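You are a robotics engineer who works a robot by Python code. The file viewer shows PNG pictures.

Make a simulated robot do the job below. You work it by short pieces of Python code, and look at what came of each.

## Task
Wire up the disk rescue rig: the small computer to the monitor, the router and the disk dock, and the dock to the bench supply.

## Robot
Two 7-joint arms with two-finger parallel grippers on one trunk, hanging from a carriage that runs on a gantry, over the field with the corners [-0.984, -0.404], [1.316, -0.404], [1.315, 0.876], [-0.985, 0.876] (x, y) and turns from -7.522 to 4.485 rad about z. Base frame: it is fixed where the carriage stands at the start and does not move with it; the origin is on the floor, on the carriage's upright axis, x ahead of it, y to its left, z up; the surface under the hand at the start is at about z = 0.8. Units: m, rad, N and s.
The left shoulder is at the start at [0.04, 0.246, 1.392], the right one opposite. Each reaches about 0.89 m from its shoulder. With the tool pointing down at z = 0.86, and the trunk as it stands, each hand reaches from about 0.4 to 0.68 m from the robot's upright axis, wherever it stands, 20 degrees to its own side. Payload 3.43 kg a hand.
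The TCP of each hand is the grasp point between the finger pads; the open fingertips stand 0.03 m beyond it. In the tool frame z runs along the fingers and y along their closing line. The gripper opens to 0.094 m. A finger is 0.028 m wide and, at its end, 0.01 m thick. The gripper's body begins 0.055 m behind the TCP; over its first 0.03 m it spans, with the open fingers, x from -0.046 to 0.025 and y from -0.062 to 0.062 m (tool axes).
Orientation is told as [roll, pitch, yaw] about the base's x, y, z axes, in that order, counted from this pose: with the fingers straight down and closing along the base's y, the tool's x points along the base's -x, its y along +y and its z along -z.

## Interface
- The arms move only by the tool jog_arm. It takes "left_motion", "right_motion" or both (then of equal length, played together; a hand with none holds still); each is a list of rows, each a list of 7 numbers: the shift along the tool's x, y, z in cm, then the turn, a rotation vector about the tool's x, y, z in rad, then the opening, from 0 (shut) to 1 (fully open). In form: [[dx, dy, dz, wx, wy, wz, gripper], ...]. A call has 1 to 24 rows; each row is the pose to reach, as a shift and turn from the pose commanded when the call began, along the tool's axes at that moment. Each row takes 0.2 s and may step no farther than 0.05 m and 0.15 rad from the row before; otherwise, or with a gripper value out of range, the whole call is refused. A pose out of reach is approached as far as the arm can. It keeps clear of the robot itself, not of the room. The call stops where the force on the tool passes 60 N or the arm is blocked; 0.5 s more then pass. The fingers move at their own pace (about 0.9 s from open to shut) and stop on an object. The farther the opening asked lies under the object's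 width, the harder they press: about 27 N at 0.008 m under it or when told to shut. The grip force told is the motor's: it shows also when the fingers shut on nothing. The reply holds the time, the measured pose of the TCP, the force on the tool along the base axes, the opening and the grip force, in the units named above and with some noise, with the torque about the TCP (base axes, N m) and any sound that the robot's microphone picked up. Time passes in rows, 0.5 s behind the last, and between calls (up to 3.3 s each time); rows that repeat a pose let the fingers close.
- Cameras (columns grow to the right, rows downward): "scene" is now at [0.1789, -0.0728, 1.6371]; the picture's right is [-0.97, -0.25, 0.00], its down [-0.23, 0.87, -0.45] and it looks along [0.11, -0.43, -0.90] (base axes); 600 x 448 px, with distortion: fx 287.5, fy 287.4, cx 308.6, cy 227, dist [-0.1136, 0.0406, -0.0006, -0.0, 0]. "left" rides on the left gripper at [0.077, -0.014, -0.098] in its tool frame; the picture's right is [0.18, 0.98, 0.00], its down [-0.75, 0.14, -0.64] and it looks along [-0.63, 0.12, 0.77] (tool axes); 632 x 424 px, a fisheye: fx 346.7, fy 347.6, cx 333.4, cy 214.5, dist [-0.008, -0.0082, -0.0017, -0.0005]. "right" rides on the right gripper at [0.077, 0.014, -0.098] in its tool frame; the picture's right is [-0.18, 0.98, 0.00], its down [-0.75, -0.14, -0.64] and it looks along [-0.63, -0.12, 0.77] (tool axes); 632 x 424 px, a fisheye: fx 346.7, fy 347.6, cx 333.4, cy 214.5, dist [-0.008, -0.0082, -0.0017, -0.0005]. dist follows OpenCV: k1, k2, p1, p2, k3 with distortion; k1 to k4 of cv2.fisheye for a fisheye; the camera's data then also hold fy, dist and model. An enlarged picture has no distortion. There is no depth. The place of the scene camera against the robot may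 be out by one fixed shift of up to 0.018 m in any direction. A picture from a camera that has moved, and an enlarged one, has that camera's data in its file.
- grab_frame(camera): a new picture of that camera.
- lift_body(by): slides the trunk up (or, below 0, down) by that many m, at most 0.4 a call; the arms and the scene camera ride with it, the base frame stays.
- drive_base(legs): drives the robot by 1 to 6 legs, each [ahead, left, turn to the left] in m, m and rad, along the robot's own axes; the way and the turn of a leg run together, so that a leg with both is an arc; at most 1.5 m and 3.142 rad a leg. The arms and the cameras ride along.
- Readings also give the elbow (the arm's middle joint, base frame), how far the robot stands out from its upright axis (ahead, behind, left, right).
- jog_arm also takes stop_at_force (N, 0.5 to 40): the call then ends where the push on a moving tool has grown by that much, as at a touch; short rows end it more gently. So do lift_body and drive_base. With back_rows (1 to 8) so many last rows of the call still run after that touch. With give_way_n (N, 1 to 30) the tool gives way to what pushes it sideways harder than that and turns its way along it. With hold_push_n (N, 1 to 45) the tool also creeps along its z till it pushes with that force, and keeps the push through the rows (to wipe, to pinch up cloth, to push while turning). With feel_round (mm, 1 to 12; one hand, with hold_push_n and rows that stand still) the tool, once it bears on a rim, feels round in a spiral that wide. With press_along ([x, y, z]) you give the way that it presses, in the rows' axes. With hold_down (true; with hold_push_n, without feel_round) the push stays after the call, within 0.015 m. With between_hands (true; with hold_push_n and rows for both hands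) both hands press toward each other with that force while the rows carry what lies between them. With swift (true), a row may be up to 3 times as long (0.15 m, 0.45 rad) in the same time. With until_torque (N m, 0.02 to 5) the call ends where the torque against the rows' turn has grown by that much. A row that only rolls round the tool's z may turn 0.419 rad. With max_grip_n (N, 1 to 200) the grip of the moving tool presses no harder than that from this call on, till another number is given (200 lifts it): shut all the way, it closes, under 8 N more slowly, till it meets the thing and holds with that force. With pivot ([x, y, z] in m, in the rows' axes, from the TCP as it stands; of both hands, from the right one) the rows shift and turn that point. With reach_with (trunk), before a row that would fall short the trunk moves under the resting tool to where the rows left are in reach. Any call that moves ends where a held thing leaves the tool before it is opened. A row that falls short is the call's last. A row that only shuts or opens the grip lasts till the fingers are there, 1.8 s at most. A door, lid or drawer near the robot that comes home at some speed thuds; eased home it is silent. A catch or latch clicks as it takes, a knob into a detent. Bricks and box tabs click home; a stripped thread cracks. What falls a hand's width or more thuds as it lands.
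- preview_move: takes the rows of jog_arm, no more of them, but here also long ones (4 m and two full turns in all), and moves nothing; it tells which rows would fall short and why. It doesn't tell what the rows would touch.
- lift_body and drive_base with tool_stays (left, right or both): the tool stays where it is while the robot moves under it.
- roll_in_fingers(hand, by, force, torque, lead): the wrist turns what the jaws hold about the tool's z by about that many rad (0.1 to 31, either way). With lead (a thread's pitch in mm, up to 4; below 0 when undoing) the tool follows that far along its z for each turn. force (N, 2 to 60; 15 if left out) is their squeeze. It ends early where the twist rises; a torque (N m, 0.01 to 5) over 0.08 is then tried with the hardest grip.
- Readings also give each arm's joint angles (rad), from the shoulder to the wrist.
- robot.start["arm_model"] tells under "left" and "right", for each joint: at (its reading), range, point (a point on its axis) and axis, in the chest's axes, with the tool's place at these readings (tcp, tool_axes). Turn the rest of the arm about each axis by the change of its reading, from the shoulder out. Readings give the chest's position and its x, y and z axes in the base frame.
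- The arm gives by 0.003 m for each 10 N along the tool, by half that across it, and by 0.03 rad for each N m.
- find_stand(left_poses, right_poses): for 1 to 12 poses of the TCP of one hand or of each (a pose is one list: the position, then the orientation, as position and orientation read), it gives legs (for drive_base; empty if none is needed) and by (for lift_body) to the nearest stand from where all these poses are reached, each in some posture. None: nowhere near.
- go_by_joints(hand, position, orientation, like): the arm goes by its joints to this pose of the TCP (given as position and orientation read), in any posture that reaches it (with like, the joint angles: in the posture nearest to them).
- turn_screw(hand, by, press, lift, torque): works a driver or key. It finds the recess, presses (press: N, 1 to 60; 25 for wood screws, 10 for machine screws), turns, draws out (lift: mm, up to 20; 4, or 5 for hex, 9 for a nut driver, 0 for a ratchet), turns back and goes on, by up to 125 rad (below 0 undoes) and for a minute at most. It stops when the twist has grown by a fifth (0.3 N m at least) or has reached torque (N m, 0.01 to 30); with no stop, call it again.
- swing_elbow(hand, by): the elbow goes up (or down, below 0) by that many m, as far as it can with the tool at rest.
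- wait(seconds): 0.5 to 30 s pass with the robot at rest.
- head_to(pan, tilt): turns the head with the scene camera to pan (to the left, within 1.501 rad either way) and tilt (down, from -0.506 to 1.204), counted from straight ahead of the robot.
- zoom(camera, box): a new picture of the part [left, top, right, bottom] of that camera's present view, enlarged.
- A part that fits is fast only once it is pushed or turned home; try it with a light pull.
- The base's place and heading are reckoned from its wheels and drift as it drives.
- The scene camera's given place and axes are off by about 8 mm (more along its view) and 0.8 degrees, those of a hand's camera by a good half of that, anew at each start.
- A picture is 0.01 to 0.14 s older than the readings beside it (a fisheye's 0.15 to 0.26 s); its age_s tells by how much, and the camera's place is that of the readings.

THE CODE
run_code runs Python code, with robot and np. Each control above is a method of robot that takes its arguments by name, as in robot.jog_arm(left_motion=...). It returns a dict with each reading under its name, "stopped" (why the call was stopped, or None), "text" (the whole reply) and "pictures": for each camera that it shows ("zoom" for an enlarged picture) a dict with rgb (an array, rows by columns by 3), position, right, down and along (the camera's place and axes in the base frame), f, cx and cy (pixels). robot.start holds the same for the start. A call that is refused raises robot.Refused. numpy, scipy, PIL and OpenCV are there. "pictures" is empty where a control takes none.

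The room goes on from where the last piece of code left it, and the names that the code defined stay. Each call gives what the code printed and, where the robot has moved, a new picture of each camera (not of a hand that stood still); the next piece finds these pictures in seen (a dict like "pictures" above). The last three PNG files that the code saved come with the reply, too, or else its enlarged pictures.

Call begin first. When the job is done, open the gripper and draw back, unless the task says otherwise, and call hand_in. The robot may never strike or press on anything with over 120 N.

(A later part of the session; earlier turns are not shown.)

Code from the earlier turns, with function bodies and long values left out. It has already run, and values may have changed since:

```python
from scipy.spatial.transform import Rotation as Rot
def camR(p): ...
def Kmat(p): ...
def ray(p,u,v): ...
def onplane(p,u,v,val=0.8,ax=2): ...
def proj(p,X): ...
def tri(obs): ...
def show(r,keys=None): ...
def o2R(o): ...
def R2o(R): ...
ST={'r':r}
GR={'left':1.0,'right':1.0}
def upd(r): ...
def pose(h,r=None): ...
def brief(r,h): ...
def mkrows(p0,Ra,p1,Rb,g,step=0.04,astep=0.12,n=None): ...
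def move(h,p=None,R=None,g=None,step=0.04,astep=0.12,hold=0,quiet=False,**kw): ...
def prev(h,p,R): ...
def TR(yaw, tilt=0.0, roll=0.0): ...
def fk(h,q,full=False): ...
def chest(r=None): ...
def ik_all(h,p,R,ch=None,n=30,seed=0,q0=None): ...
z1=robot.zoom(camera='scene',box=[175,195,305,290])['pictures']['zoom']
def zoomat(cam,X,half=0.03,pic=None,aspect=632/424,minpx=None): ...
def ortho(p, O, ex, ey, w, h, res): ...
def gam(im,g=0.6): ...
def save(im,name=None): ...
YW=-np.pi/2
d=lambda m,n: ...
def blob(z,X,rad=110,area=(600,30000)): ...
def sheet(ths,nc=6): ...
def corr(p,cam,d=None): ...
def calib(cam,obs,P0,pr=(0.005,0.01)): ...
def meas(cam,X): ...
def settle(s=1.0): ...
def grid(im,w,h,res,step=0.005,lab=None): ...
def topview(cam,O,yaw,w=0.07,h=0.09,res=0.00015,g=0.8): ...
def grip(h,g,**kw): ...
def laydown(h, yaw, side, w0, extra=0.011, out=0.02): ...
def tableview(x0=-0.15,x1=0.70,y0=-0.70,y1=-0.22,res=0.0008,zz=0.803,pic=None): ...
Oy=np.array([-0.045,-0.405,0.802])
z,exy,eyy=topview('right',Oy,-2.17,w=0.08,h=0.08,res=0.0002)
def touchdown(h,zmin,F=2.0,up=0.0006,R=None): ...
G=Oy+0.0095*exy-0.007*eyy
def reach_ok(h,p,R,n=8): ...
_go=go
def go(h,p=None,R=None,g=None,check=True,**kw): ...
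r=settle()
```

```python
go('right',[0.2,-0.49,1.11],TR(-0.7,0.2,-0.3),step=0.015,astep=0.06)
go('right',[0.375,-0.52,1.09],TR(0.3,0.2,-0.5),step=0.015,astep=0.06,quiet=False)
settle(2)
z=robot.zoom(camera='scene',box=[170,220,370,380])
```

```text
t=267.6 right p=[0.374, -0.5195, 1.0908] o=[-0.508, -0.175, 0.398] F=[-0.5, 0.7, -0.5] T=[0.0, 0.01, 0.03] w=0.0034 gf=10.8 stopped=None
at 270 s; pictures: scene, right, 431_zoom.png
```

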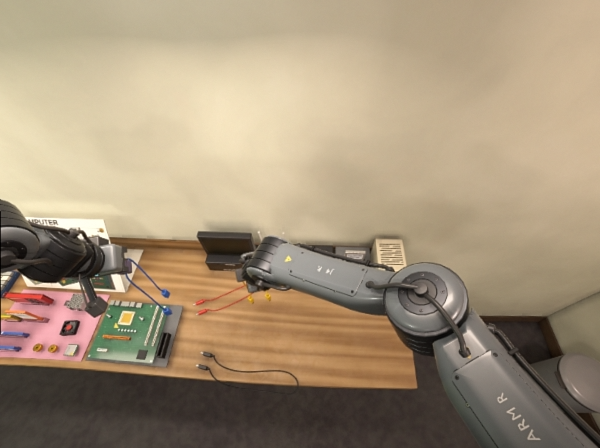

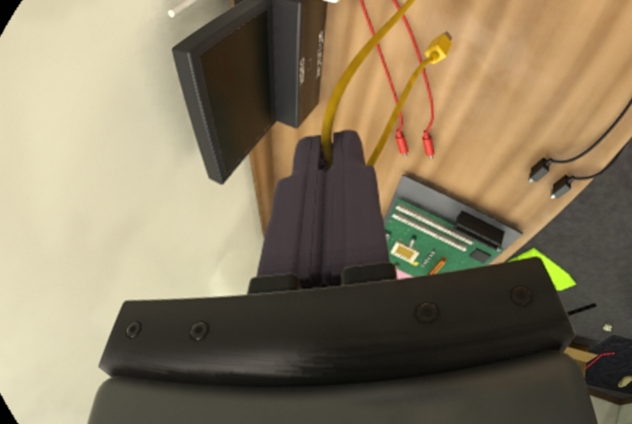

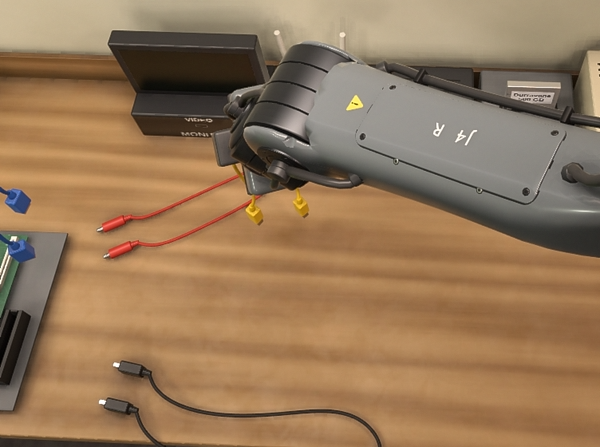

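```python
zz=z['pictures']['zoom']
X,e=tri([(corr(seen['right'],'right'),438,47),(zz,254,213)]); print(X,e)
p,R=pose('right'); ft=p+R[:,2]*0.028; print(ft, ft-X)
```

```text
[ 0.4044 -0.5209  0.9078] [array([-3.4,  1.7]), array([1.6, 2.1])]
[ 0.3832 -0.5303  1.0667] [-0.0212 -0.0094  0.1589]
at 270 s; pictures: none, as the robot has not moved
```

```python
def ftgo(h,ft,R,**kw): return go(h,np.array(ft)-R[:,2]*0.028,R,**kw)
Ry=TR(0.3,0.2,-0.5)
ftgo('right',[0.365,-0.55,1.067],Ry,step=0.01)
r=upd(robot.lift_body(by=-0.07)); r=settle(); brief(r,'right')
ftgo('right',[0.353,-0.51,0.985],Ry,step=0.01)
ftgo('right',[0.338,-0.465,0.955],TR(0.3,0.15,-0.4),step=0.01)
z=robot.zoom(camera='scene',box=[170,220,370,380])
```

```text
t=275.0 right p=[0.3576, -0.541, 1.0208] o=[-0.509, -0.174, 0.397] F=[0.4, 0.0, 0.4] T=[-0.03, 0.03, 0.05] w=0.0034 gf=11.3 stopped=None
at 281 s; pictures: scene, right, left, 444_zoom.png
```

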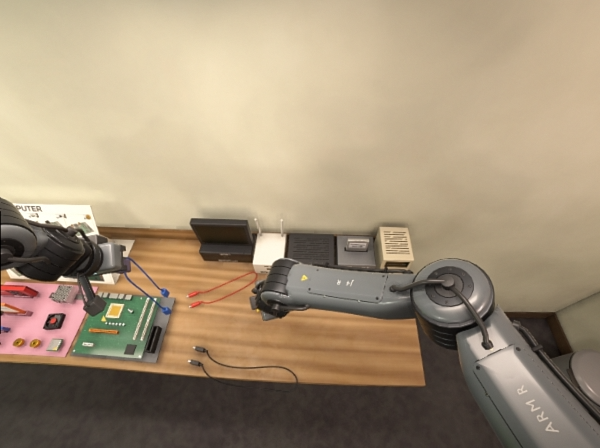

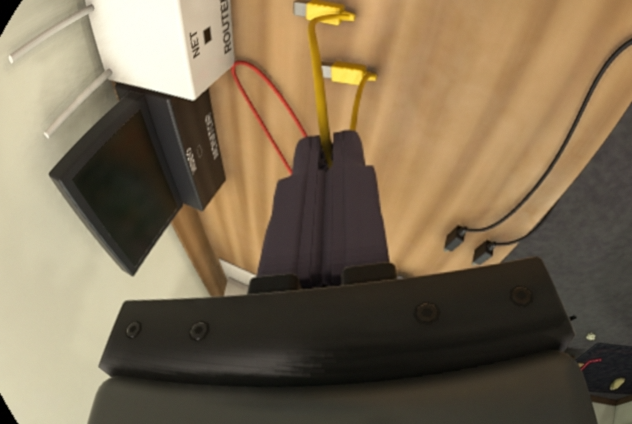

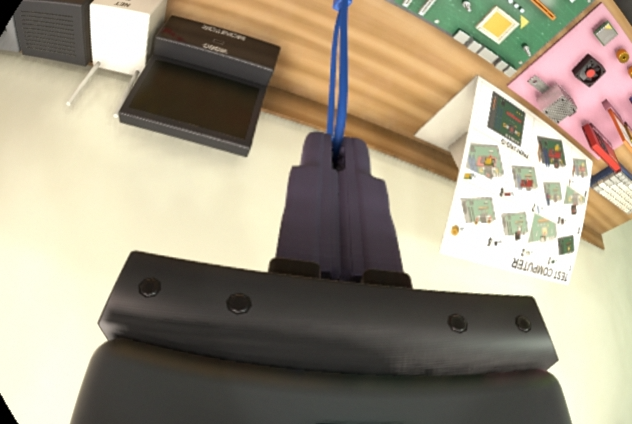

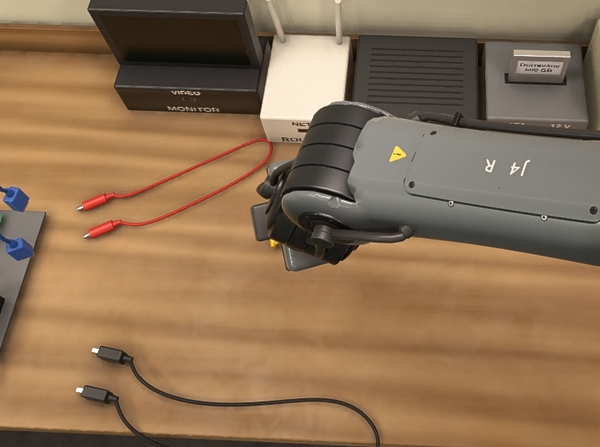

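```python
ftgo('right',[0.325,-0.42,0.93],TR(0.3,0.1,-0.3),step=0.01)
r=upd(robot.lift_body(by=-0.06)); r=settle(); brief(r,'right')
ftgo('right',[0.312,-0.375,0.835],TR(0.3,0.05,-0.1),step=0.01)
ftgo('right',[0.31,-0.368,0.808],TR(0.3,0.0,0),step=0.008)
grip('right',0.2)
ftgo('right',[0.31,-0.368,0.88],TR(0.3,0.0,0),step=0.015)
go('right',[0.0,-0.42,0.95],TR(-1.2,0.3))
tableview()
```

```text
t=286.2 right p=[0.3199, -0.4129, 0.8965] o=[-0.302, -0.097, 0.332] F=[-0.5, 0.8, -0.1] T=[0.0, 0.03, 0.02] w=0.0038 gf=11.7 stopped=None
t=293.6 right p=[0.3092, -0.3697, 0.8356] o=[-0.001, 0.006, 0.297] F=[-0.3, -0.4, 0.4] T=[0.0, 0.01, 0.01] w=0.0185 gf=0.1 stopped=None
at 300 s; pictures: scene, right, left, v18.png
```

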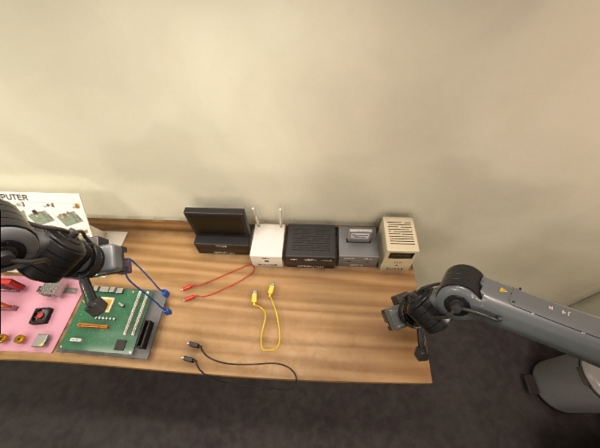

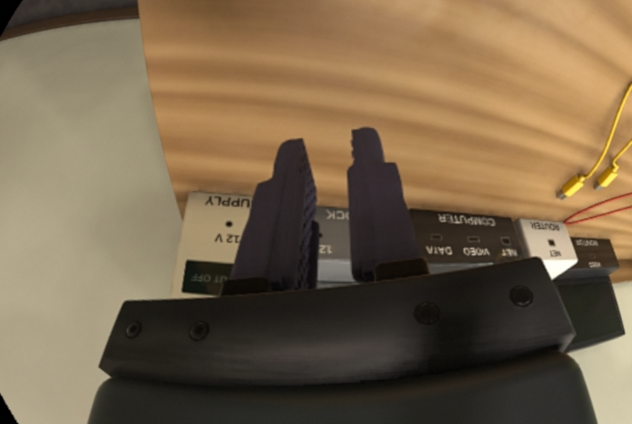

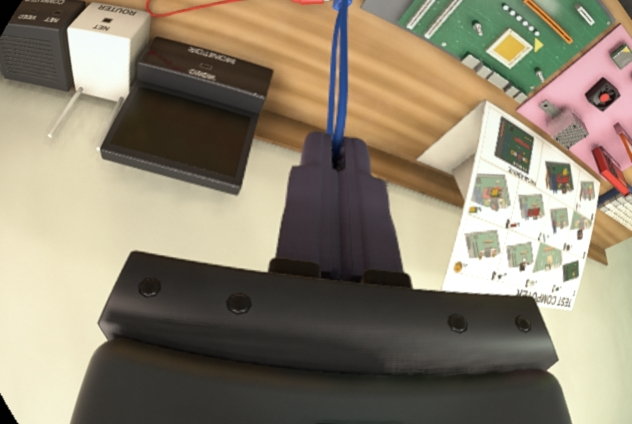

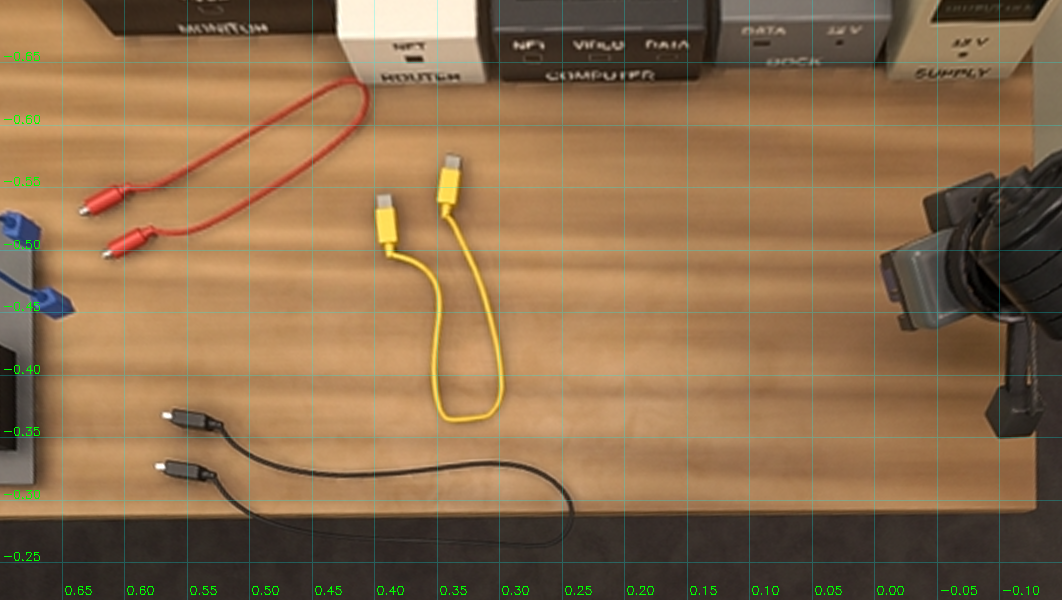

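```python
go('right',[-0.2,-0.40,0.97],TR(YW,0.4))
r=upd(robot.lift_body(by=0.13)); r=settle(); brief(r,'left')
go('left',[0.40,-0.47,1.17],TR(-2.2,0.25,0.3),step=0.015,astep=0.06)
Rb=TR(-np.pi,0.2,0.5)
ftgo('left',[0.105,-0.53,1.10],Rb,step=0.015,astep=0.06,quiet=False)
settle(2)
z=robot.zoom(camera='scene',box=[250,220,450,380])['pictures']['zoom']
```

```text
t=306.4 left p=[0.6184, -0.4313, 1.2692] o=[0.004, -0.402, -1.307] F=[0.5, -0.2, 0.3] T=[0.01, -0.03, 0.03] w=0.0035 gf=10.8 stopped=None
t=317.9 left p=[0.1075, -0.5168, 1.1258] o=[0.514, -0.177, 3.041] F=[0.5, -0.8, 0.1] T=[0.0, 0.0, 0.06] w=0.0035 gf=11.0 stopped=None
at 320 s; pictures: scene, right, left, 480_zoom.png
```

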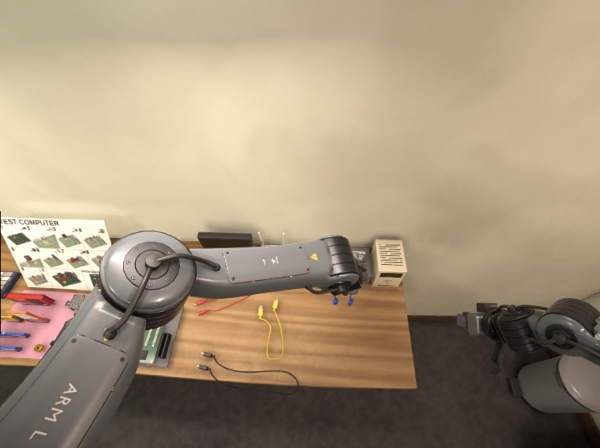

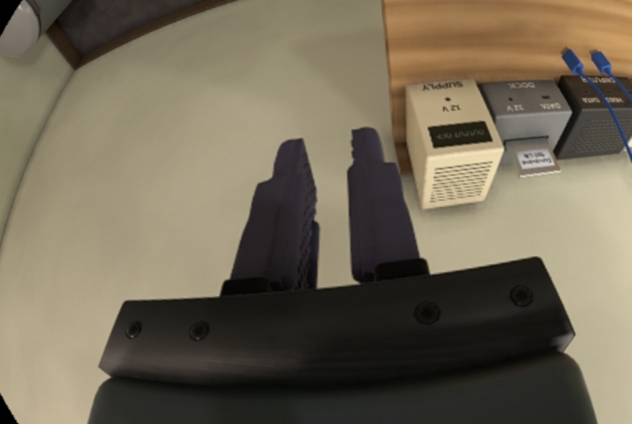

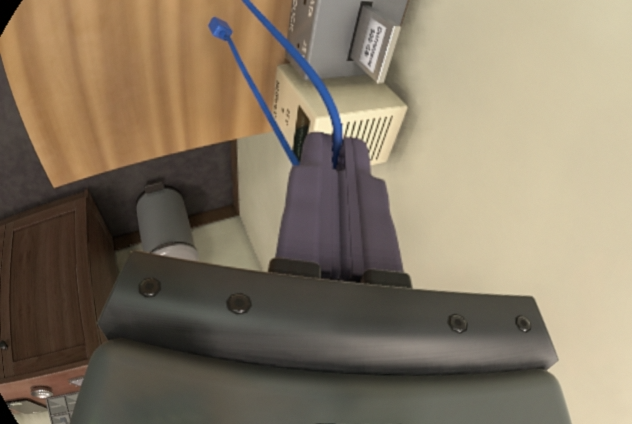

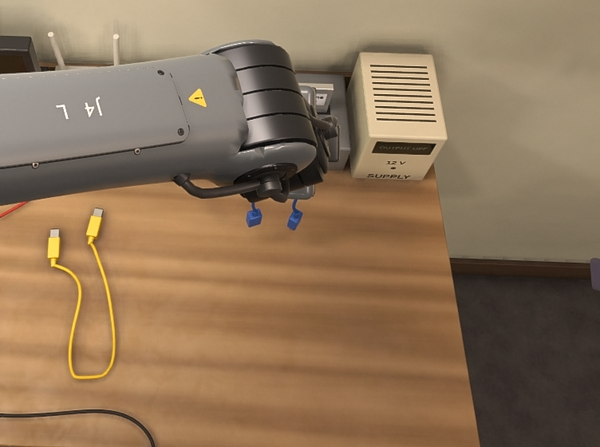

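```python
rr=corr(seen['right'],'right')
print(tri([(rr,571,59),(z,295,219),(corr(seen['left'],'left'),220,28)]),tri([(rr,601,62),(z,254,217)]))
```

```text
(array([ 0.078 , -0.5362,  0.8788]), [array([0.3, 3.3]), array([2.4, 5.7]), array([ 3.3, -3.4])]) (array([ 0.1325, -0.5418,  0.8741]), [array([-0.9,  2.4]), array([-1. ,  2.7])])
at 320 s; pictures: none, as the robot has not moved
```

```python
ftgo('left',[0.105,-0.548,1.10],Rb,step=0.01)
r=upd(robot.lift_body(by=-0.052)); r=settle()
ftgo('left',[0.107,-0.505,1.035],Rb,step=0.01)
ftgo('left',[0.11,-0.44,0.995],TR(-np.pi,0.15,0.4),step=0.01)
ftgo('left',[0.112,-0.39,0.95],TR(-np.pi,0.1,0.3),step=0.01)
r=upd(robot.lift_body(by=-0.078)); r=settle()
ftgo('left',[0.115,-0.347,0.835],TR(-np.pi,0.05,0.1),step=0.01)
ftgo('left',[0.115,-0.342,0.808],TR(-np.pi,0.0,0),step=0.008)
grip('left',0.2)
ftgo('left',[0.115,-0.345,0.88],TR(-np.pi,0.0,0),step=0.015)
go('left',[0.40,-0.45,0.93],TR(-1.9,0.2))
go('left',[0.44,-0.595,0.885],TR(-1.9,0.0),g=0.25,quiet=False)
tableview()
Or=np.array([0.42,-0.61,0.802]); z,exr,eyr=topview('left',Or,-1.9,w=0.12,h=0.10,res=0.0002)
```

```text
t=342.2 left p=[0.1148, -0.3429, 0.835] o=[0.0, 0.003, -3.14] F=[0.5, -0.2, -0.3] T=[-0.03, 0.04, 0.0] w=0.0187 gf=0.1 stopped=None
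Traceback (most recent call last):
  File "code39", line 13, in <module>
    go('left',[0.44,-0.595,0.885],TR(-1.9,0.0),g=0.25,quiet=False)
    ~~^^^^^^^^^^^^^^^^^^^^^^^^^^^^^^^^^^^^^^^^^^^^^^^^^^^^^^^^^^^^
  File "code32", line 11, in go
    if not ok: raise RuntimeError(t)
               ^^^^^^^^^^^^^^^^^^^^^
RuntimeError: left hand would fall short: row 8 (row 8: joint 3 at its end (1 is at the shoulder); short by 0.022 m and 0.035 rad; the last pose is in reach with the trunk moved by -0.15 m; with reach_with the robot looks for a place from which the rows are in reach)
at 348 s; pictures: scene, right, left
```

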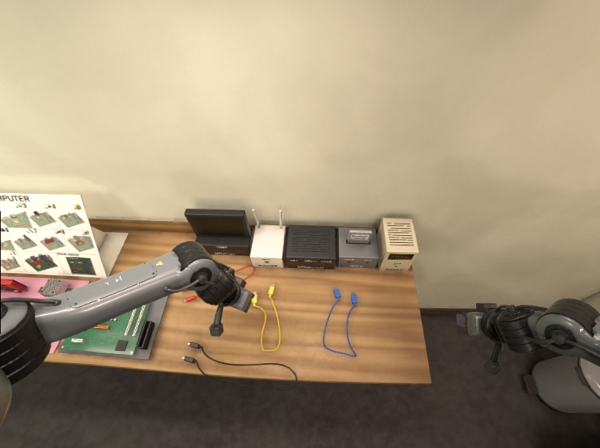

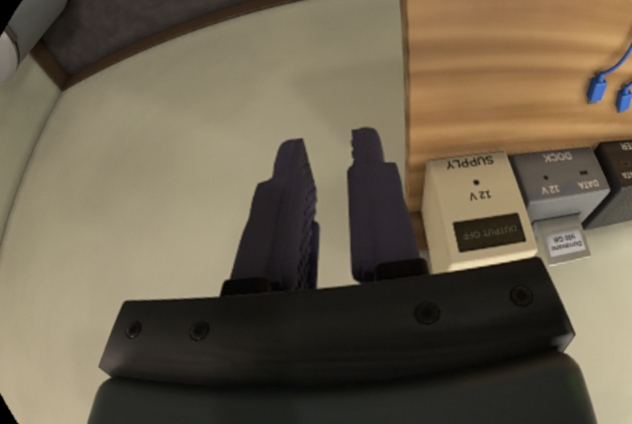

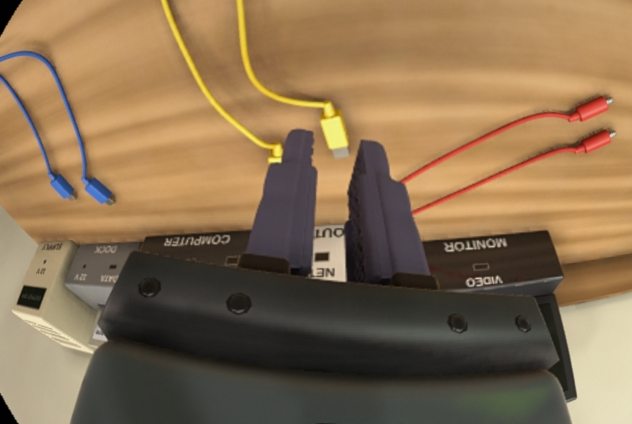

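```python
r=ST['r'];print(r['left_joint angles'],r['right_joint angles'],r['chest position'])
for p,R in [([0.44,-0.572,0.83],TR(-2.48,0)),([0.44,-0.55,0.92],TR(-2.48,0))]:
    for o in ik_all('left',p,R,n=20): print(p,round(o[0],2),o[1].round(2),o[2].round(2))
prev('left',[0.44,-0.572,0.83],TR(-2.48,0))
```

```text
[1.206, 0.614, -1.707, 1.491, -1.009, -0.351, 1.981] [1.059, 1.311, -1.62, 1.892, -0.707, -0.476, 1.991] [0.1926, 0.0596, 1.4049]
[0.44, -0.55, 0.92] 0.49 [ 0.76  0.09 -0.09  0.72 -0.91 -1.41 -0.05] [ 0.48 -0.22  1.18]
[0.44, -0.55, 0.92] 0.43 [ 0.82  0.12 -0.19  0.63 -1.04 -1.31  0.11] [ 0.49 -0.23  1.2 ]
[0.44, -0.55, 0.92] 0.35 [ 1.3   0.18 -1.95  0.57 -1.11  0.2   1.11] [ 0.49 -0.29  1.3 ]
[0.44, -0.55, 0.92] 0.29 [ 0.95  0.17 -0.49  0.49 -1.18 -1.04  0.35] [ 0.5  -0.26  1.23]
[0.44, -0.55, 0.92] 0.15 [ 1.09 -0.25  0.94  0.37  1.25 -0.6  -2.39] [ 0.4  -0.28  1.27]
[0.44, -0.55, 0.92] 0.07 [ 1.47 -0.23  2.49  0.81  0.73  0.51  2.9 ] [ 0.4  -0.3   1.35]
left hand would fall short: row 7, 8 (row 7: joint 3 at its end (1 is at the shoulder); short by 0.005 m and 0.017 rad; the last pose is in reach with the trunk moved by -0.15 m; with reach_with the robot looks for a place from which the rows are in reach)
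at 348 s; pictures: scene
```

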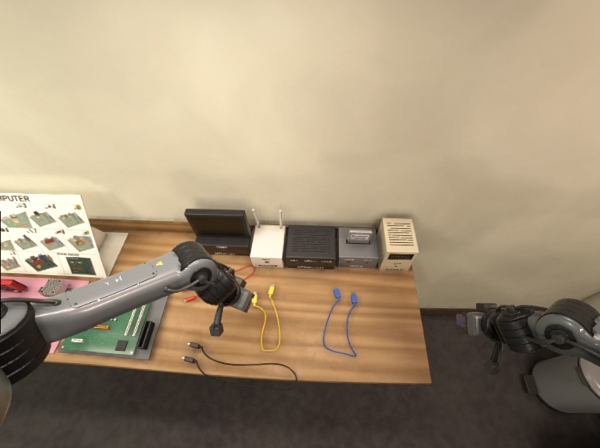

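```python
r=upd(robot.drive_base(legs=[[0.08,0,-0.04]])); r=settle(); print(r['robot x, y, heading']); brief(r,'left')
go('left',[0.44,-0.572,0.885],TR(-2.48,0.0),g=0.22,quiet=False)
Or=np.array([0.44,-0.572,0.802]); z,exr,eyr=topview('left',Or,-2.48,w=0.12,h=0.12,res=0.0002)
prev('left',[0.44,-0.572,0.83],TR(-2.48,0))
```

```text
[0.1936, -0.0216, -1.569]
t=350.6 left p=[0.3777, -0.5389, 0.9284] o=[-0.003, -0.198, -1.946] F=[-0.1, -0.2, 0.1] T=[0.01, 0.02, 0.01] w=0.0187 gf=0.2 stopped=None
t=353.1 left p=[0.4403, -0.5717, 0.8864] o=[0.002, 0.001, -2.477] F=[0.3, 0.7, 0.4] T=[0.0, 0.0, -0.02] w=0.0207 gf=0.1 stopped=None
every row is in reach
at 353 s; pictures: scene, right, left, v19.png
```

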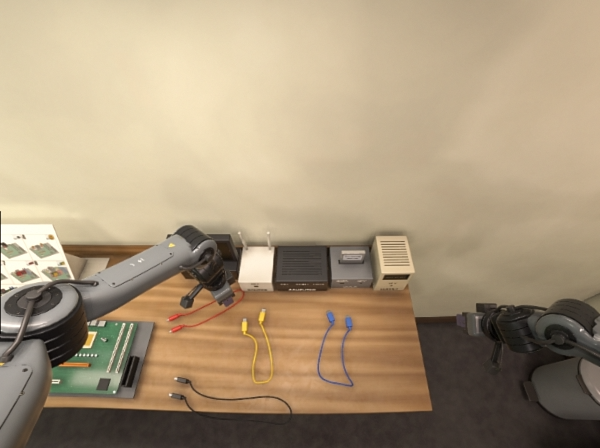

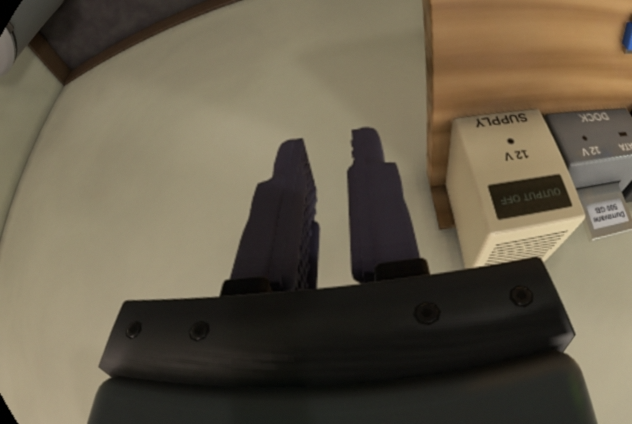

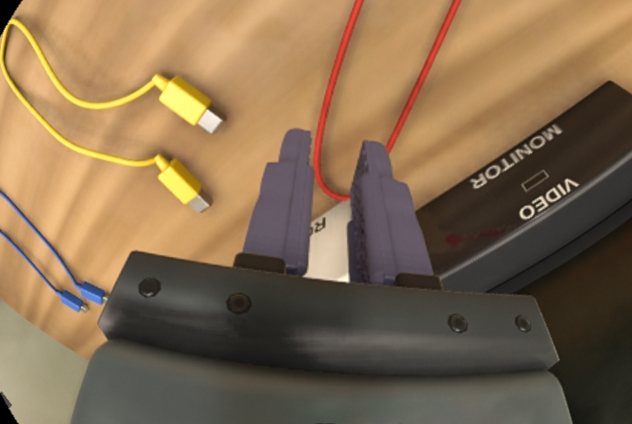

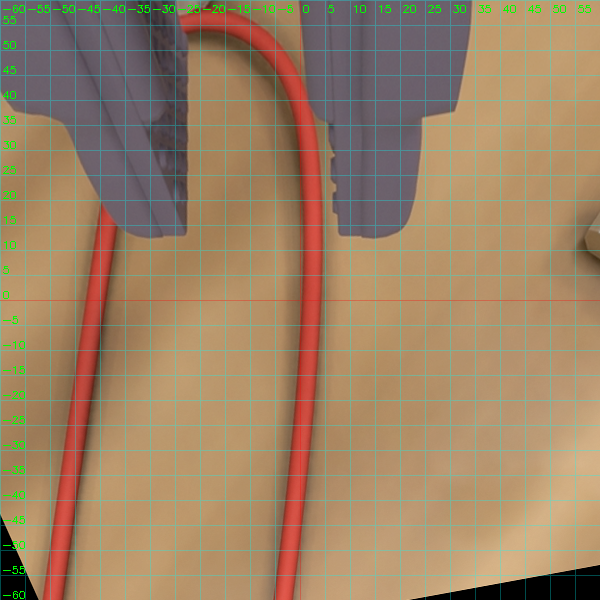

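```python
print('router top',onplane(z1,430,283,val=-0.632,ax=1), 'port',onplane(z1,427,302,val=-0.632,ax=1))
G=Or+0.0025*exr+0.006*eyr; Rq=TR(-2.48,0)
go('left',[G[0],G[1],0.865],Rq,g=0.2)
move('left',[G[0],G[1],0.845],Rq,step=0.002,stop_at_force=3); settle()
touchdown('left',0.826,up=0.0003)
grip('left',0.0,max_grip_n=12)
go('left',[G[0]+0.02,G[1]+0.02,0.88],Rq,step=0.01)
go('left',[0.50,-0.53,0.95],TR(-2.3,0.1),step=0.015,quiet=False)
```

```text
router top [ 0.355  -0.632   0.8691] port [ 0.3604 -0.632   0.8414]
t=357.7 left p=[0.4346, -0.573, 0.8458] o=[0.001, -0.003, -2.481] F=[-0.3, 0.1, -0.3] T=[0.02, -0.02, -0.02] w=0.0185 gf=0.1 stopped=None
    left joints allow a turn about the tool's z of: [4.712, -5.411]
touch True 0.8301 t=364.2 left p=[0.4349, -0.5712, 0.8314] o=[0.001, -0.003, -2.481] F=[0.8, 0.1, 0.7] T=[0.01, -0.03, 0.02] w=0.0185 gf=0.1 stopped=None
t=366.6 left p=[0.4349, -0.5712, 0.8313] o=[0.001, -0.003, -2.481] F=[0.1, -0.2, 1.4] T=[0.01, -0.02, 0.02] w=0.0033 gf=11.5 stopped=None
t=372.0 left p=[0.4996, -0.5295, 0.9529] o=[0.0, -0.102, -2.298] F=[0.1, 0.2, 0.0] T=[-0.01, -0.01, 0.02] w=0.0033 gf=11.9 stopped=None
at 372 s; pictures: scene, left
```

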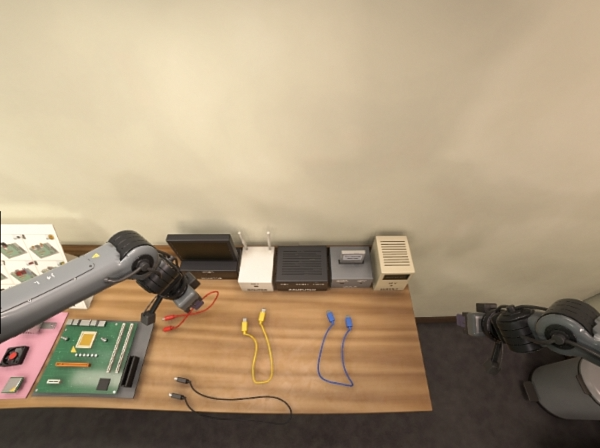

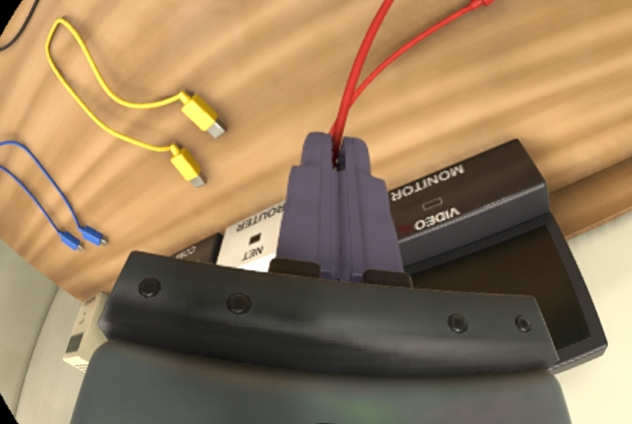

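```python
go('left',[0.53,-0.52,1.0],TR(-2.1,0.25),step=0.015)
r=upd(robot.lift_body(by=0.13)); r=settle()
go('left',[0.50,-0.50,1.19],TR(-2.2,0.3,0.3),step=0.015,quiet=False)
settle(1.5)
z=robot.zoom(camera='scene',box=[100,220,340,410])['pictures']['zoom']
```

```text
t=381.6 left p=[0.5006, -0.5, 1.1896] o=[0.308, -0.285, -2.282] F=[-0.5, -0.6, 0.3] T=[0.01, 0.0, 0.0] w=0.0033 gf=11.7 stopped=None
at 383 s; pictures: scene, right, left, 550_zoom.png
```

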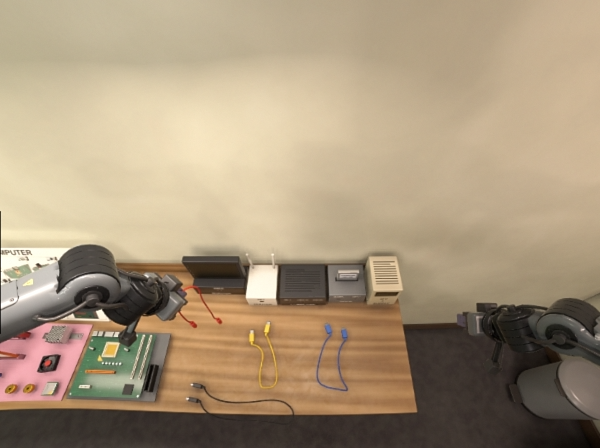

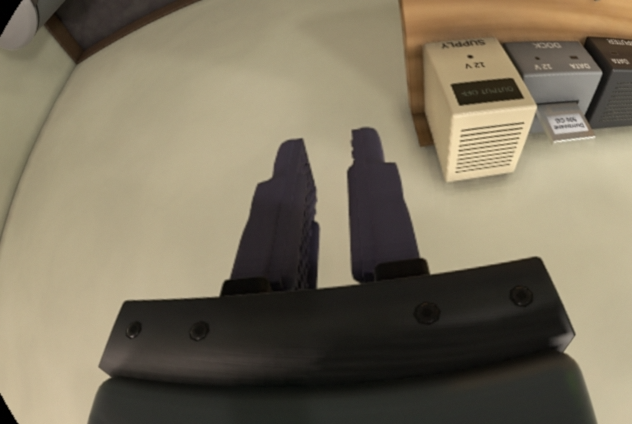

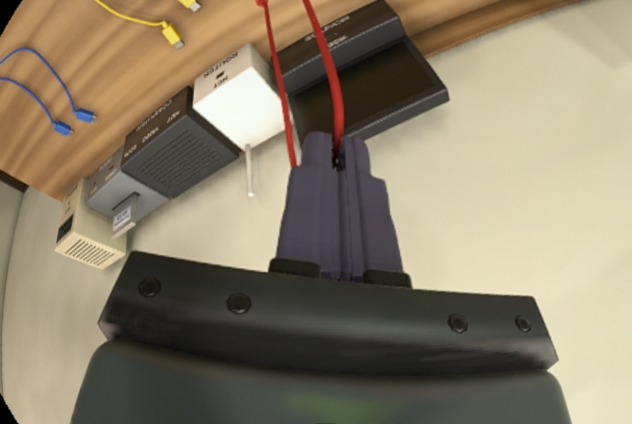

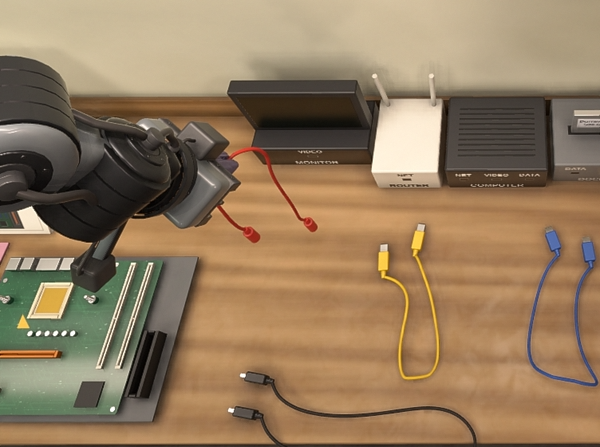

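```python
r=upd(robot.drive_base(legs=[[-0.06,-0.12,0]])); r=settle(); print(r['robot x, y, heading']); brief(r,'left')
go('left',[0.2,-0.48,1.19],TR(-2.7,0.25,0.4),step=0.015,astep=0.06)
ftgo('left',[0.0,-0.53,1.15],Rb,step=0.015,astep=0.06,quiet=False)
settle(2)
z=robot.zoom(camera='scene',box=[240,230,440,390])['pictures']['zoom']
```

```text
[0.0715, 0.0386, -1.564]
t=385.9 left p=[0.3811, -0.4405, 1.1887] o=[0.309, -0.286, -2.283] F=[0.6, -0.2, -0.8] T=[-0.03, 0.01, -0.01] w=0.0033 gf=11.8 stopped=None
t=396.5 left p=[0.0039, -0.5183, 1.1723] o=[0.503, -0.171, 3.048] F=[-0.2, -0.9, -2.0] T=[-0.01, 0.01, -0.01] w=0.0033 gf=11.9 stopped=None
at 399 s; pictures: scene, right, left, 561_zoom.png
```

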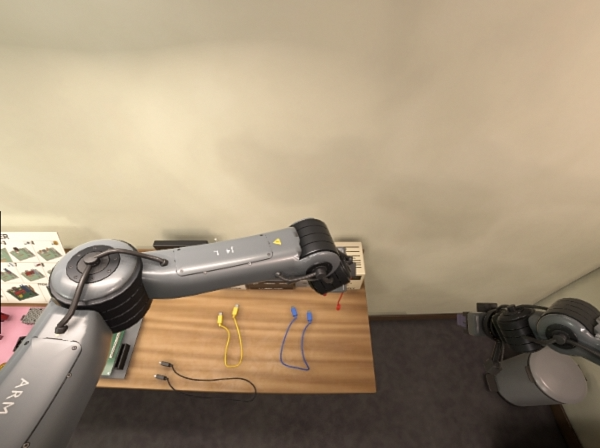

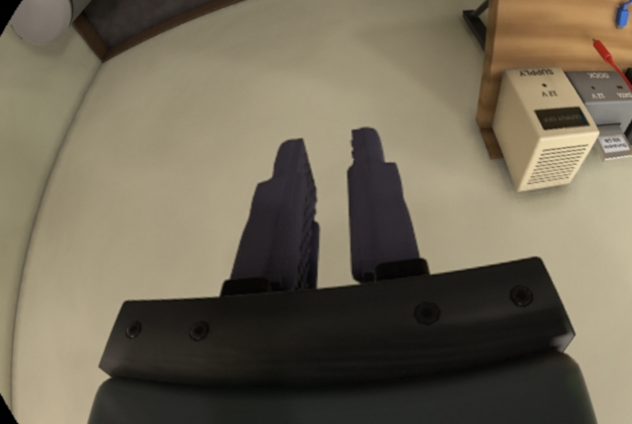

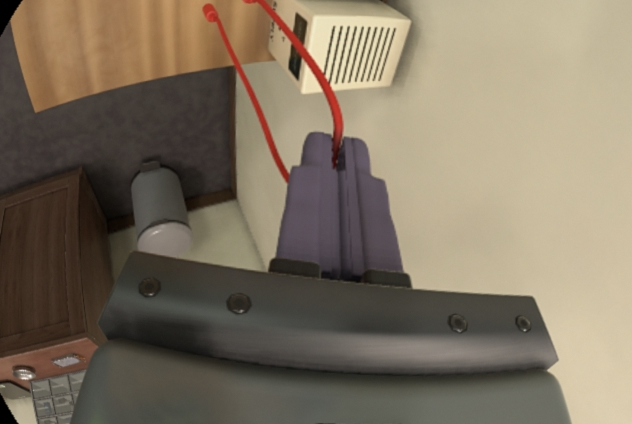

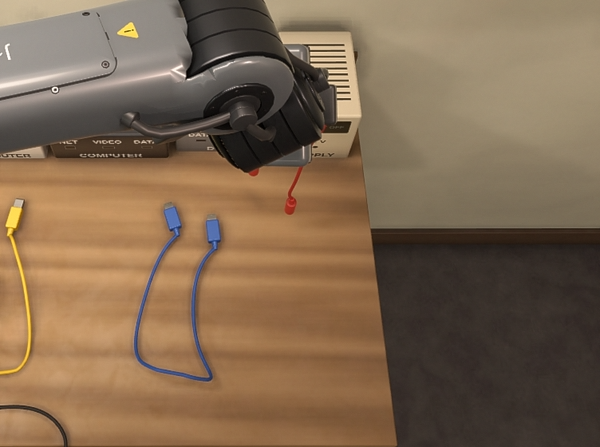

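```python
rr=corr(seen['right'],'right'); ll=corr(seen['left'],'left')
print(tri([(rr,600,47),(z,290,205),(ll,210,12)]), tri([(z,254,169),(ll,250,-4)]))
```

```text
(array([-0.0214, -0.5326,  0.8779]), [array([0. , 4.3]), array([2.4, 6.7]), array([ 2.9, -3.4])]) (array([ 0.0317, -0.5309,  1.0178]), [array([ 0.5, -1.2]), array([-1.8, -1. ])])
at 399 s; pictures: none, as the robot has not moved
```

```python
ftgo('left',[-0.035,-0.56,1.15],Rb,step=0.01)
r=upd(robot.lift_body(by=-0.06)); r=settle()
ftgo('left',[-0.033,-0.51,1.05],Rb,step=0.01)
r=upd(robot.lift_body(by=-0.07)); r=settle()
ftgo('left',[-0.03,-0.46,0.955],TR(-np.pi,0.15,0.4),step=0.01)
ftgo('left',[-0.025,-0.40,0.905],TR(-np.pi,0.1,0.3),step=0.01)
z=robot.zoom(camera='scene',box=[240,200,440,380])['pictures']['zoom']
```

```text
at 417 s; pictures: scene, right, left, 579_zoom.png
```

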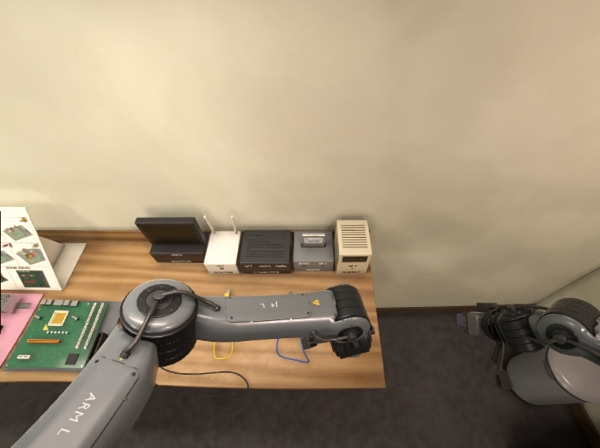

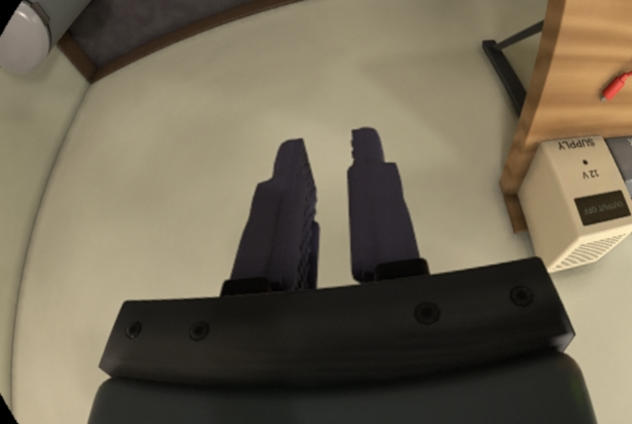

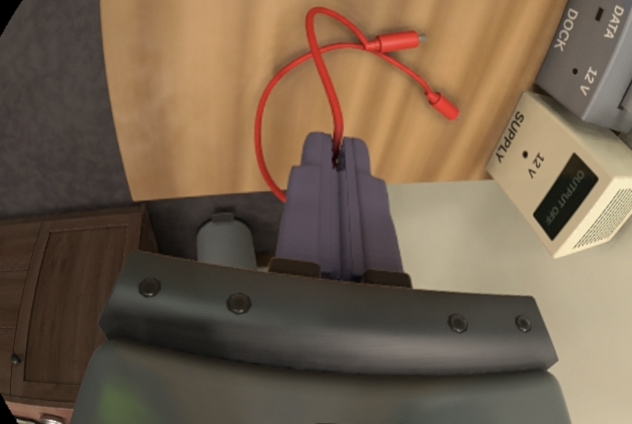

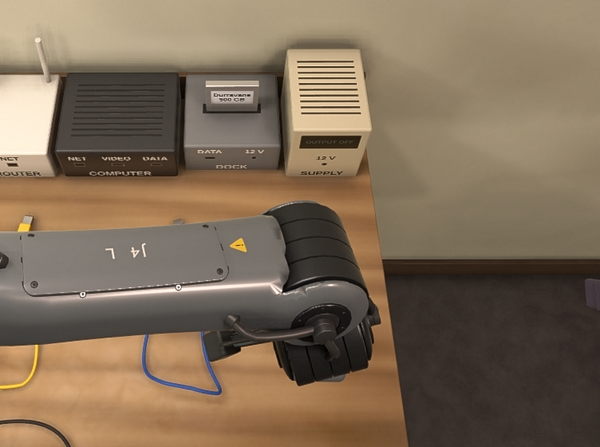

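```python
ftgo('left',[-0.015,-0.355,0.85],TR(-np.pi,0.05,0.1),step=0.01)
ftgo('left',[-0.012,-0.34,0.808],TR(-np.pi,0.0,0),step=0.008)
grip('left',0.2)
ftgo('left',[-0.012,-0.345,0.88],TR(-np.pi,0.0,0),step=0.015)
go('left',[0.30,-0.42,1.0],TR(-2.2,0.3))
r=upd(robot.drive_base(legs=[[0.0,0.36,0]])); r=settle(); print(r['robot x, y, heading']); brief(r,'left'); brief(r,'right')
tableview()
```

```text
t=424.7 left p=[-0.013, -0.3373, 0.8343] o=[0.0, 0.0, -3.139] F=[-0.6, -0.4, 0.2] T=[0.03, 0.0, 0.0] w=0.0184 gf=0.0 stopped=None
[0.4289, 0.0393, -1.575]
t=434.6 left p=[0.651, -0.4223, 1.0002] o=[0.001, -0.299, -2.212] F=[0.7, -0.3, 0.9] T=[-0.04, 0.0, 0.0] w=0.0184 gf=0.0 stopped=None
t=434.6 right p=[0.0226, -0.4021, 0.967] o=[-0.001, -0.399, -1.621] F=[0.7, 0.7, 0.3] T=[-0.02, 0.01, -0.02] w=0.0185 gf=0.1 stopped=None
at 435 s; pictures: scene, right, left, v20.png
```

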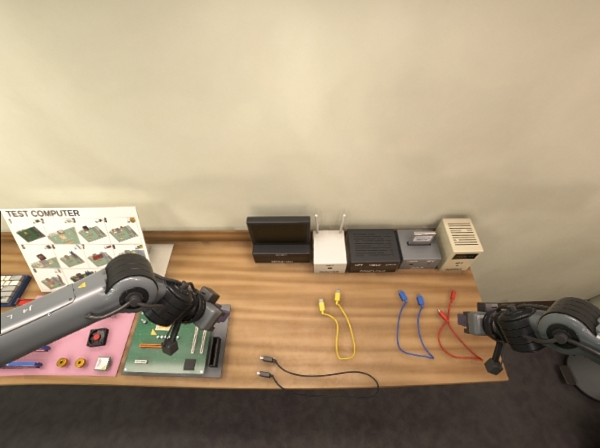

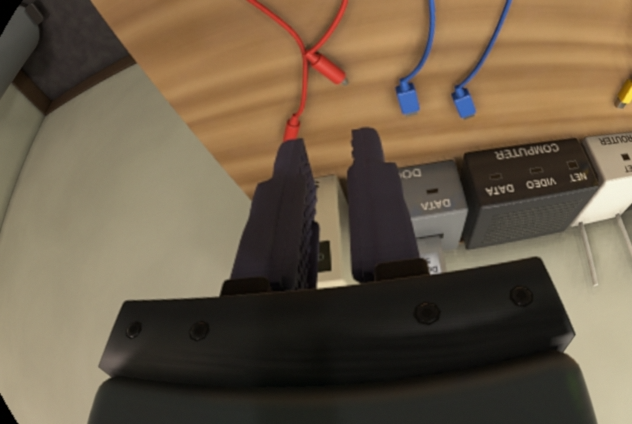

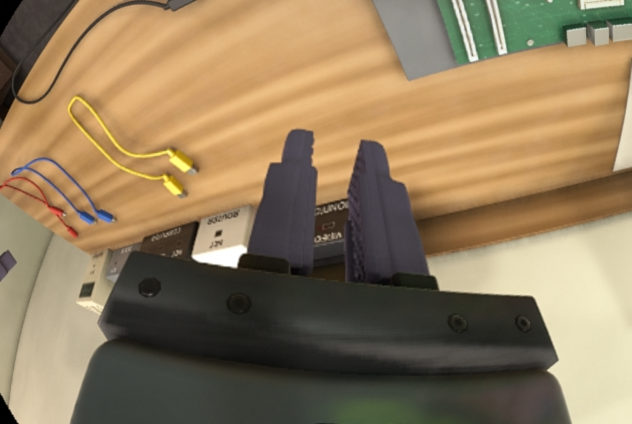

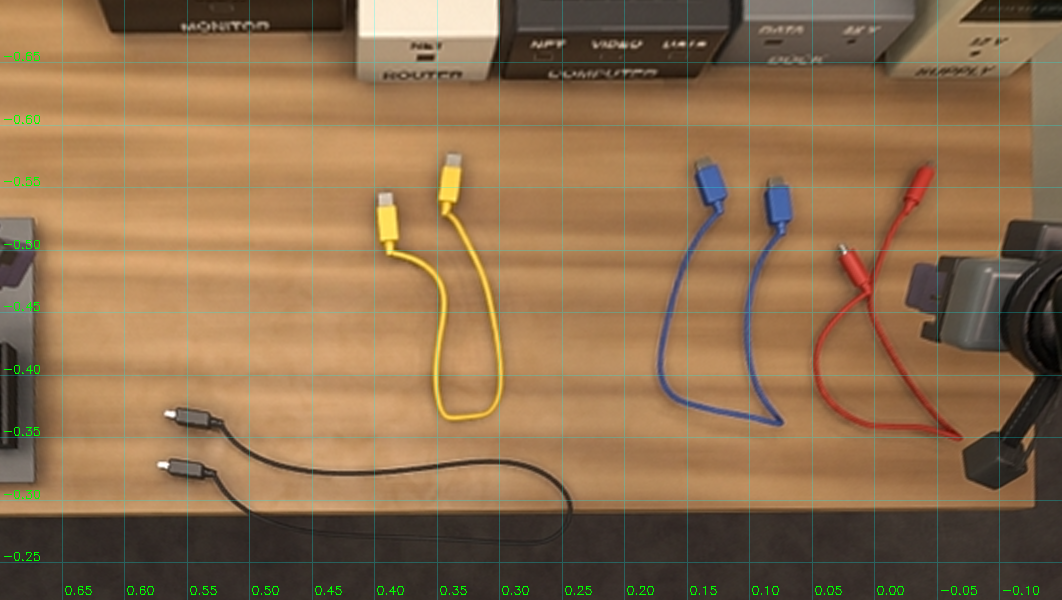

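```python
go('left',[0.80,-0.40,1.05],TR(-1.9,0.4))
go('right',[0.30,-0.42,0.95],TR(-0.8,0.2),g=0.32)
go('right',[0.545,-0.362,0.87],TR(-0.17,0.0),quiet=False)
print(ST['r']['right_joint angles'])
Ok=np.array([0.548,-0.345,0.820]); z,exk,eyk=topview('right',Ok,-0.17,w=0.10,h=0.09,res=0.00015)
```

```text
t=443.9 right p=[0.5468, -0.3611, 0.8734] o=[0.0, 0.005, -0.168] F=[0.6, 0.8, 0.0] T=[0.0, 0.0, 0.01] w=0.0305 gf=0.1 stopped=None
[1.11, -0.251, -1.854, 0.935, -1.18, -0.267, 1.363]
at 444 s; pictures: scene, right, left, v21.png
```

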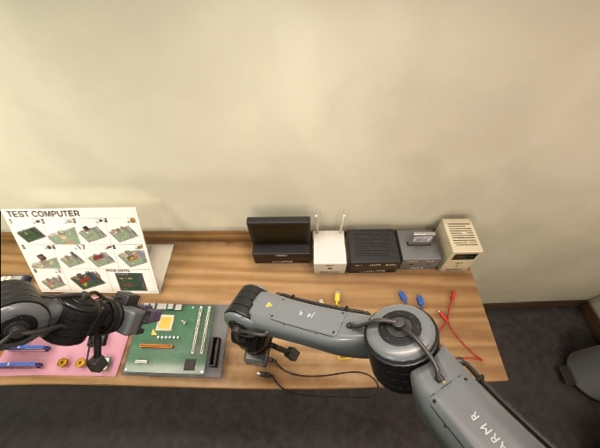

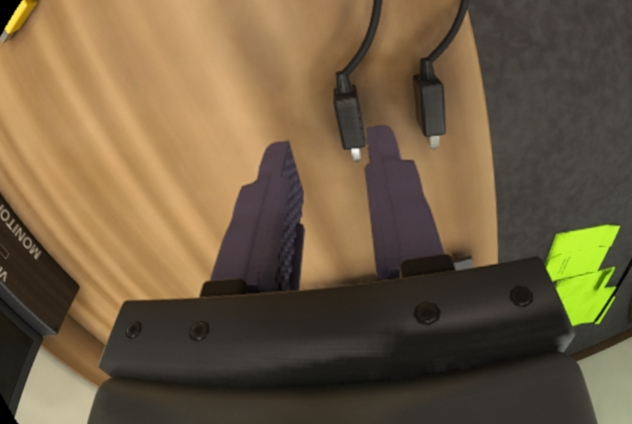

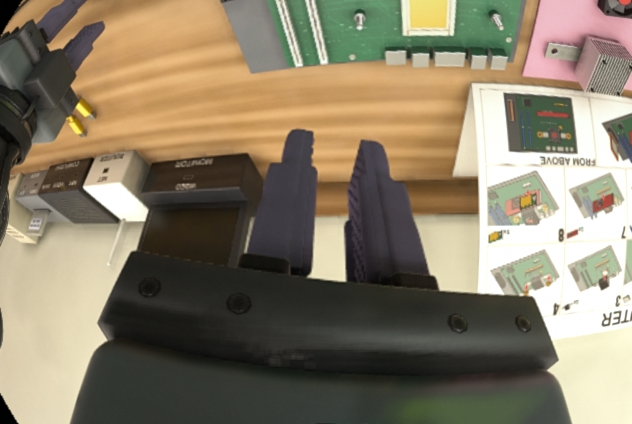

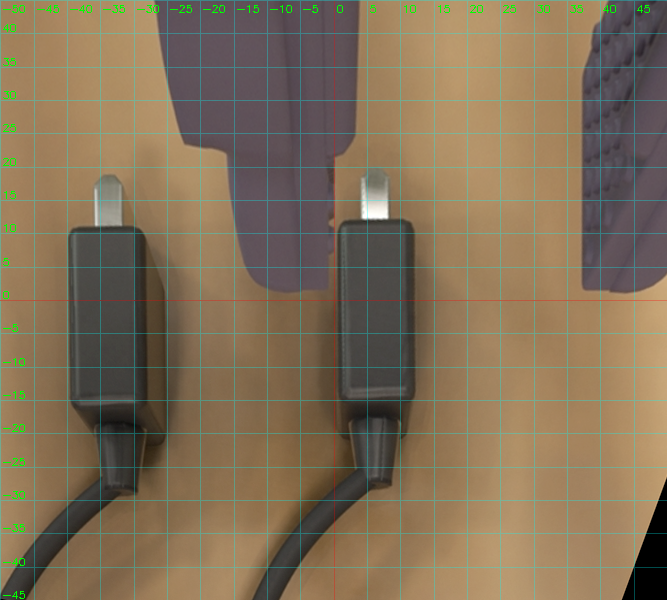

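```python
K1=Ok+0.0062*exk-0.001*eyk; K2=Ok-0.034*exk-0.002*eyk; print(K1,K2)
prev('right',[K1[0],K1[1],0.844],TR(-0.17,0))
for yaw in (-0.17,-0.6):
    prev('right',[0.52,-0.45,0.83],TR(yaw,0,-0.95)); prev('right',[0.52,-0.45,0.83],TR(yaw,0,0.95))
```

```text
[ 0.546  -0.3509  0.82  ] [ 0.5518 -0.3112  0.82  ]
every row is in reach
every row is in reach
right hand would fall short: row 3, 4, 5, 6, 7, 8 (row 3: joint 2 at its end (1 is at the shoulder); short by 0.013 m and 0.122 rad; the last pose is in reach with the trunk moved by -0.35 m; with reach_with the robot looks for a place from which the rows are in reach)
right hand would fall short: row 7, 8 (row 7: the arm would meet the robot's body; short by 0.004 m and 0.035 rad; the last pose is in reach with the trunk moved by -0.1 m; with reach_with the robot looks for a place from which the rows are in reach)
right hand would fall short: row 4, 5, 6, 7, 8 (row 4: joint 2, 3 at its end (1 is at the shoulder); short by 0.005 m and 0.035 rad; the last pose is in reach with the trunk moved by -0.15 m; with reach_with the robot looks for a place from which the rows are in reach)
at 444 s; pictures: scene
```

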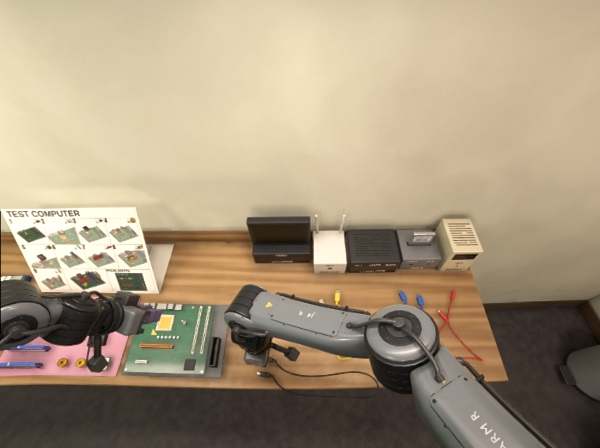

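```python
def pick_edge(h,K,yaw,ztcp,g=0.28):
    go(h,[K[0],K[1],ztcp+0.018],TR(yaw,0),g=g,hold=1)
    go(h,[K[0],K[1],ztcp],TR(yaw,0),step=0.004,quiet=False)
    r=grip(h,0.0,max_grip_n=12)
    go(h,[K[0],K[1],ztcp+0.015],TR(yaw,0),step=0.008,quiet=False)
    return r[h+'_width']
w=pick_edge('right',K1,-0.17,0.844)
Rr=TR(-0.17,0,-0.95)
go('right',[0.535,-0.41,0.865],TR(-0.17,0,-0.4),step=0.012)
go('right',[0.525,-0.445,0.85],Rr,step=0.012)
touchdown('right',0.826,up=0.0003)
p,R=pose('right'); PL=p+R@np.array([0,0,0.034]); z=zoomat('right',PL)
laydown('right',-0.17,1,w)
z=zoomat('right',PL)
```

```text
t=448.0 right p=[0.5452, -0.3504, 0.8455] o=[0.0, 0.002, -0.175] F=[-0.1, -0.2, 0.1] T=[-0.04, -0.01, 0.01] w=0.0264 gf=0.1 stopped=None
t=450.3 right p=[0.5452, -0.3504, 0.8455] o=[0.0, 0.002, -0.175] F=[-0.5, 0.3, 0.7] T=[-0.02, -0.01, -0.01] w=0.0112 gf=9.8 stopped=None
t=452.2 right p=[0.5476, -0.3494, 0.8544] o=[0.0, 0.001, -0.165] F=[-0.8, -0.3, -0.4] T=[-0.02, 0.01, 0.01] w=0.0112 gf=9.7 stopped=None
touch True 0.8309 t=463.7 right p=[0.5275, -0.4472, 0.8308] o=[-0.95, 0.0, -0.171] F=[-0.3, 0.5, -0.4] T=[0.0, -0.03, -0.01] w=0.0111 gf=11.1 stopped=None
t=466.9 right p=[0.5309, -0.4298, 0.8377] o=[-0.949, 0.001, -0.171] F=[-0.2, 0.3, -0.7] T=[-0.02, 0.03, 0.0] w=0.0225 gf=0.1 stopped=None
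at 467 s; pictures: scene, right, 636_zoom.png, 640_zoom.png
```

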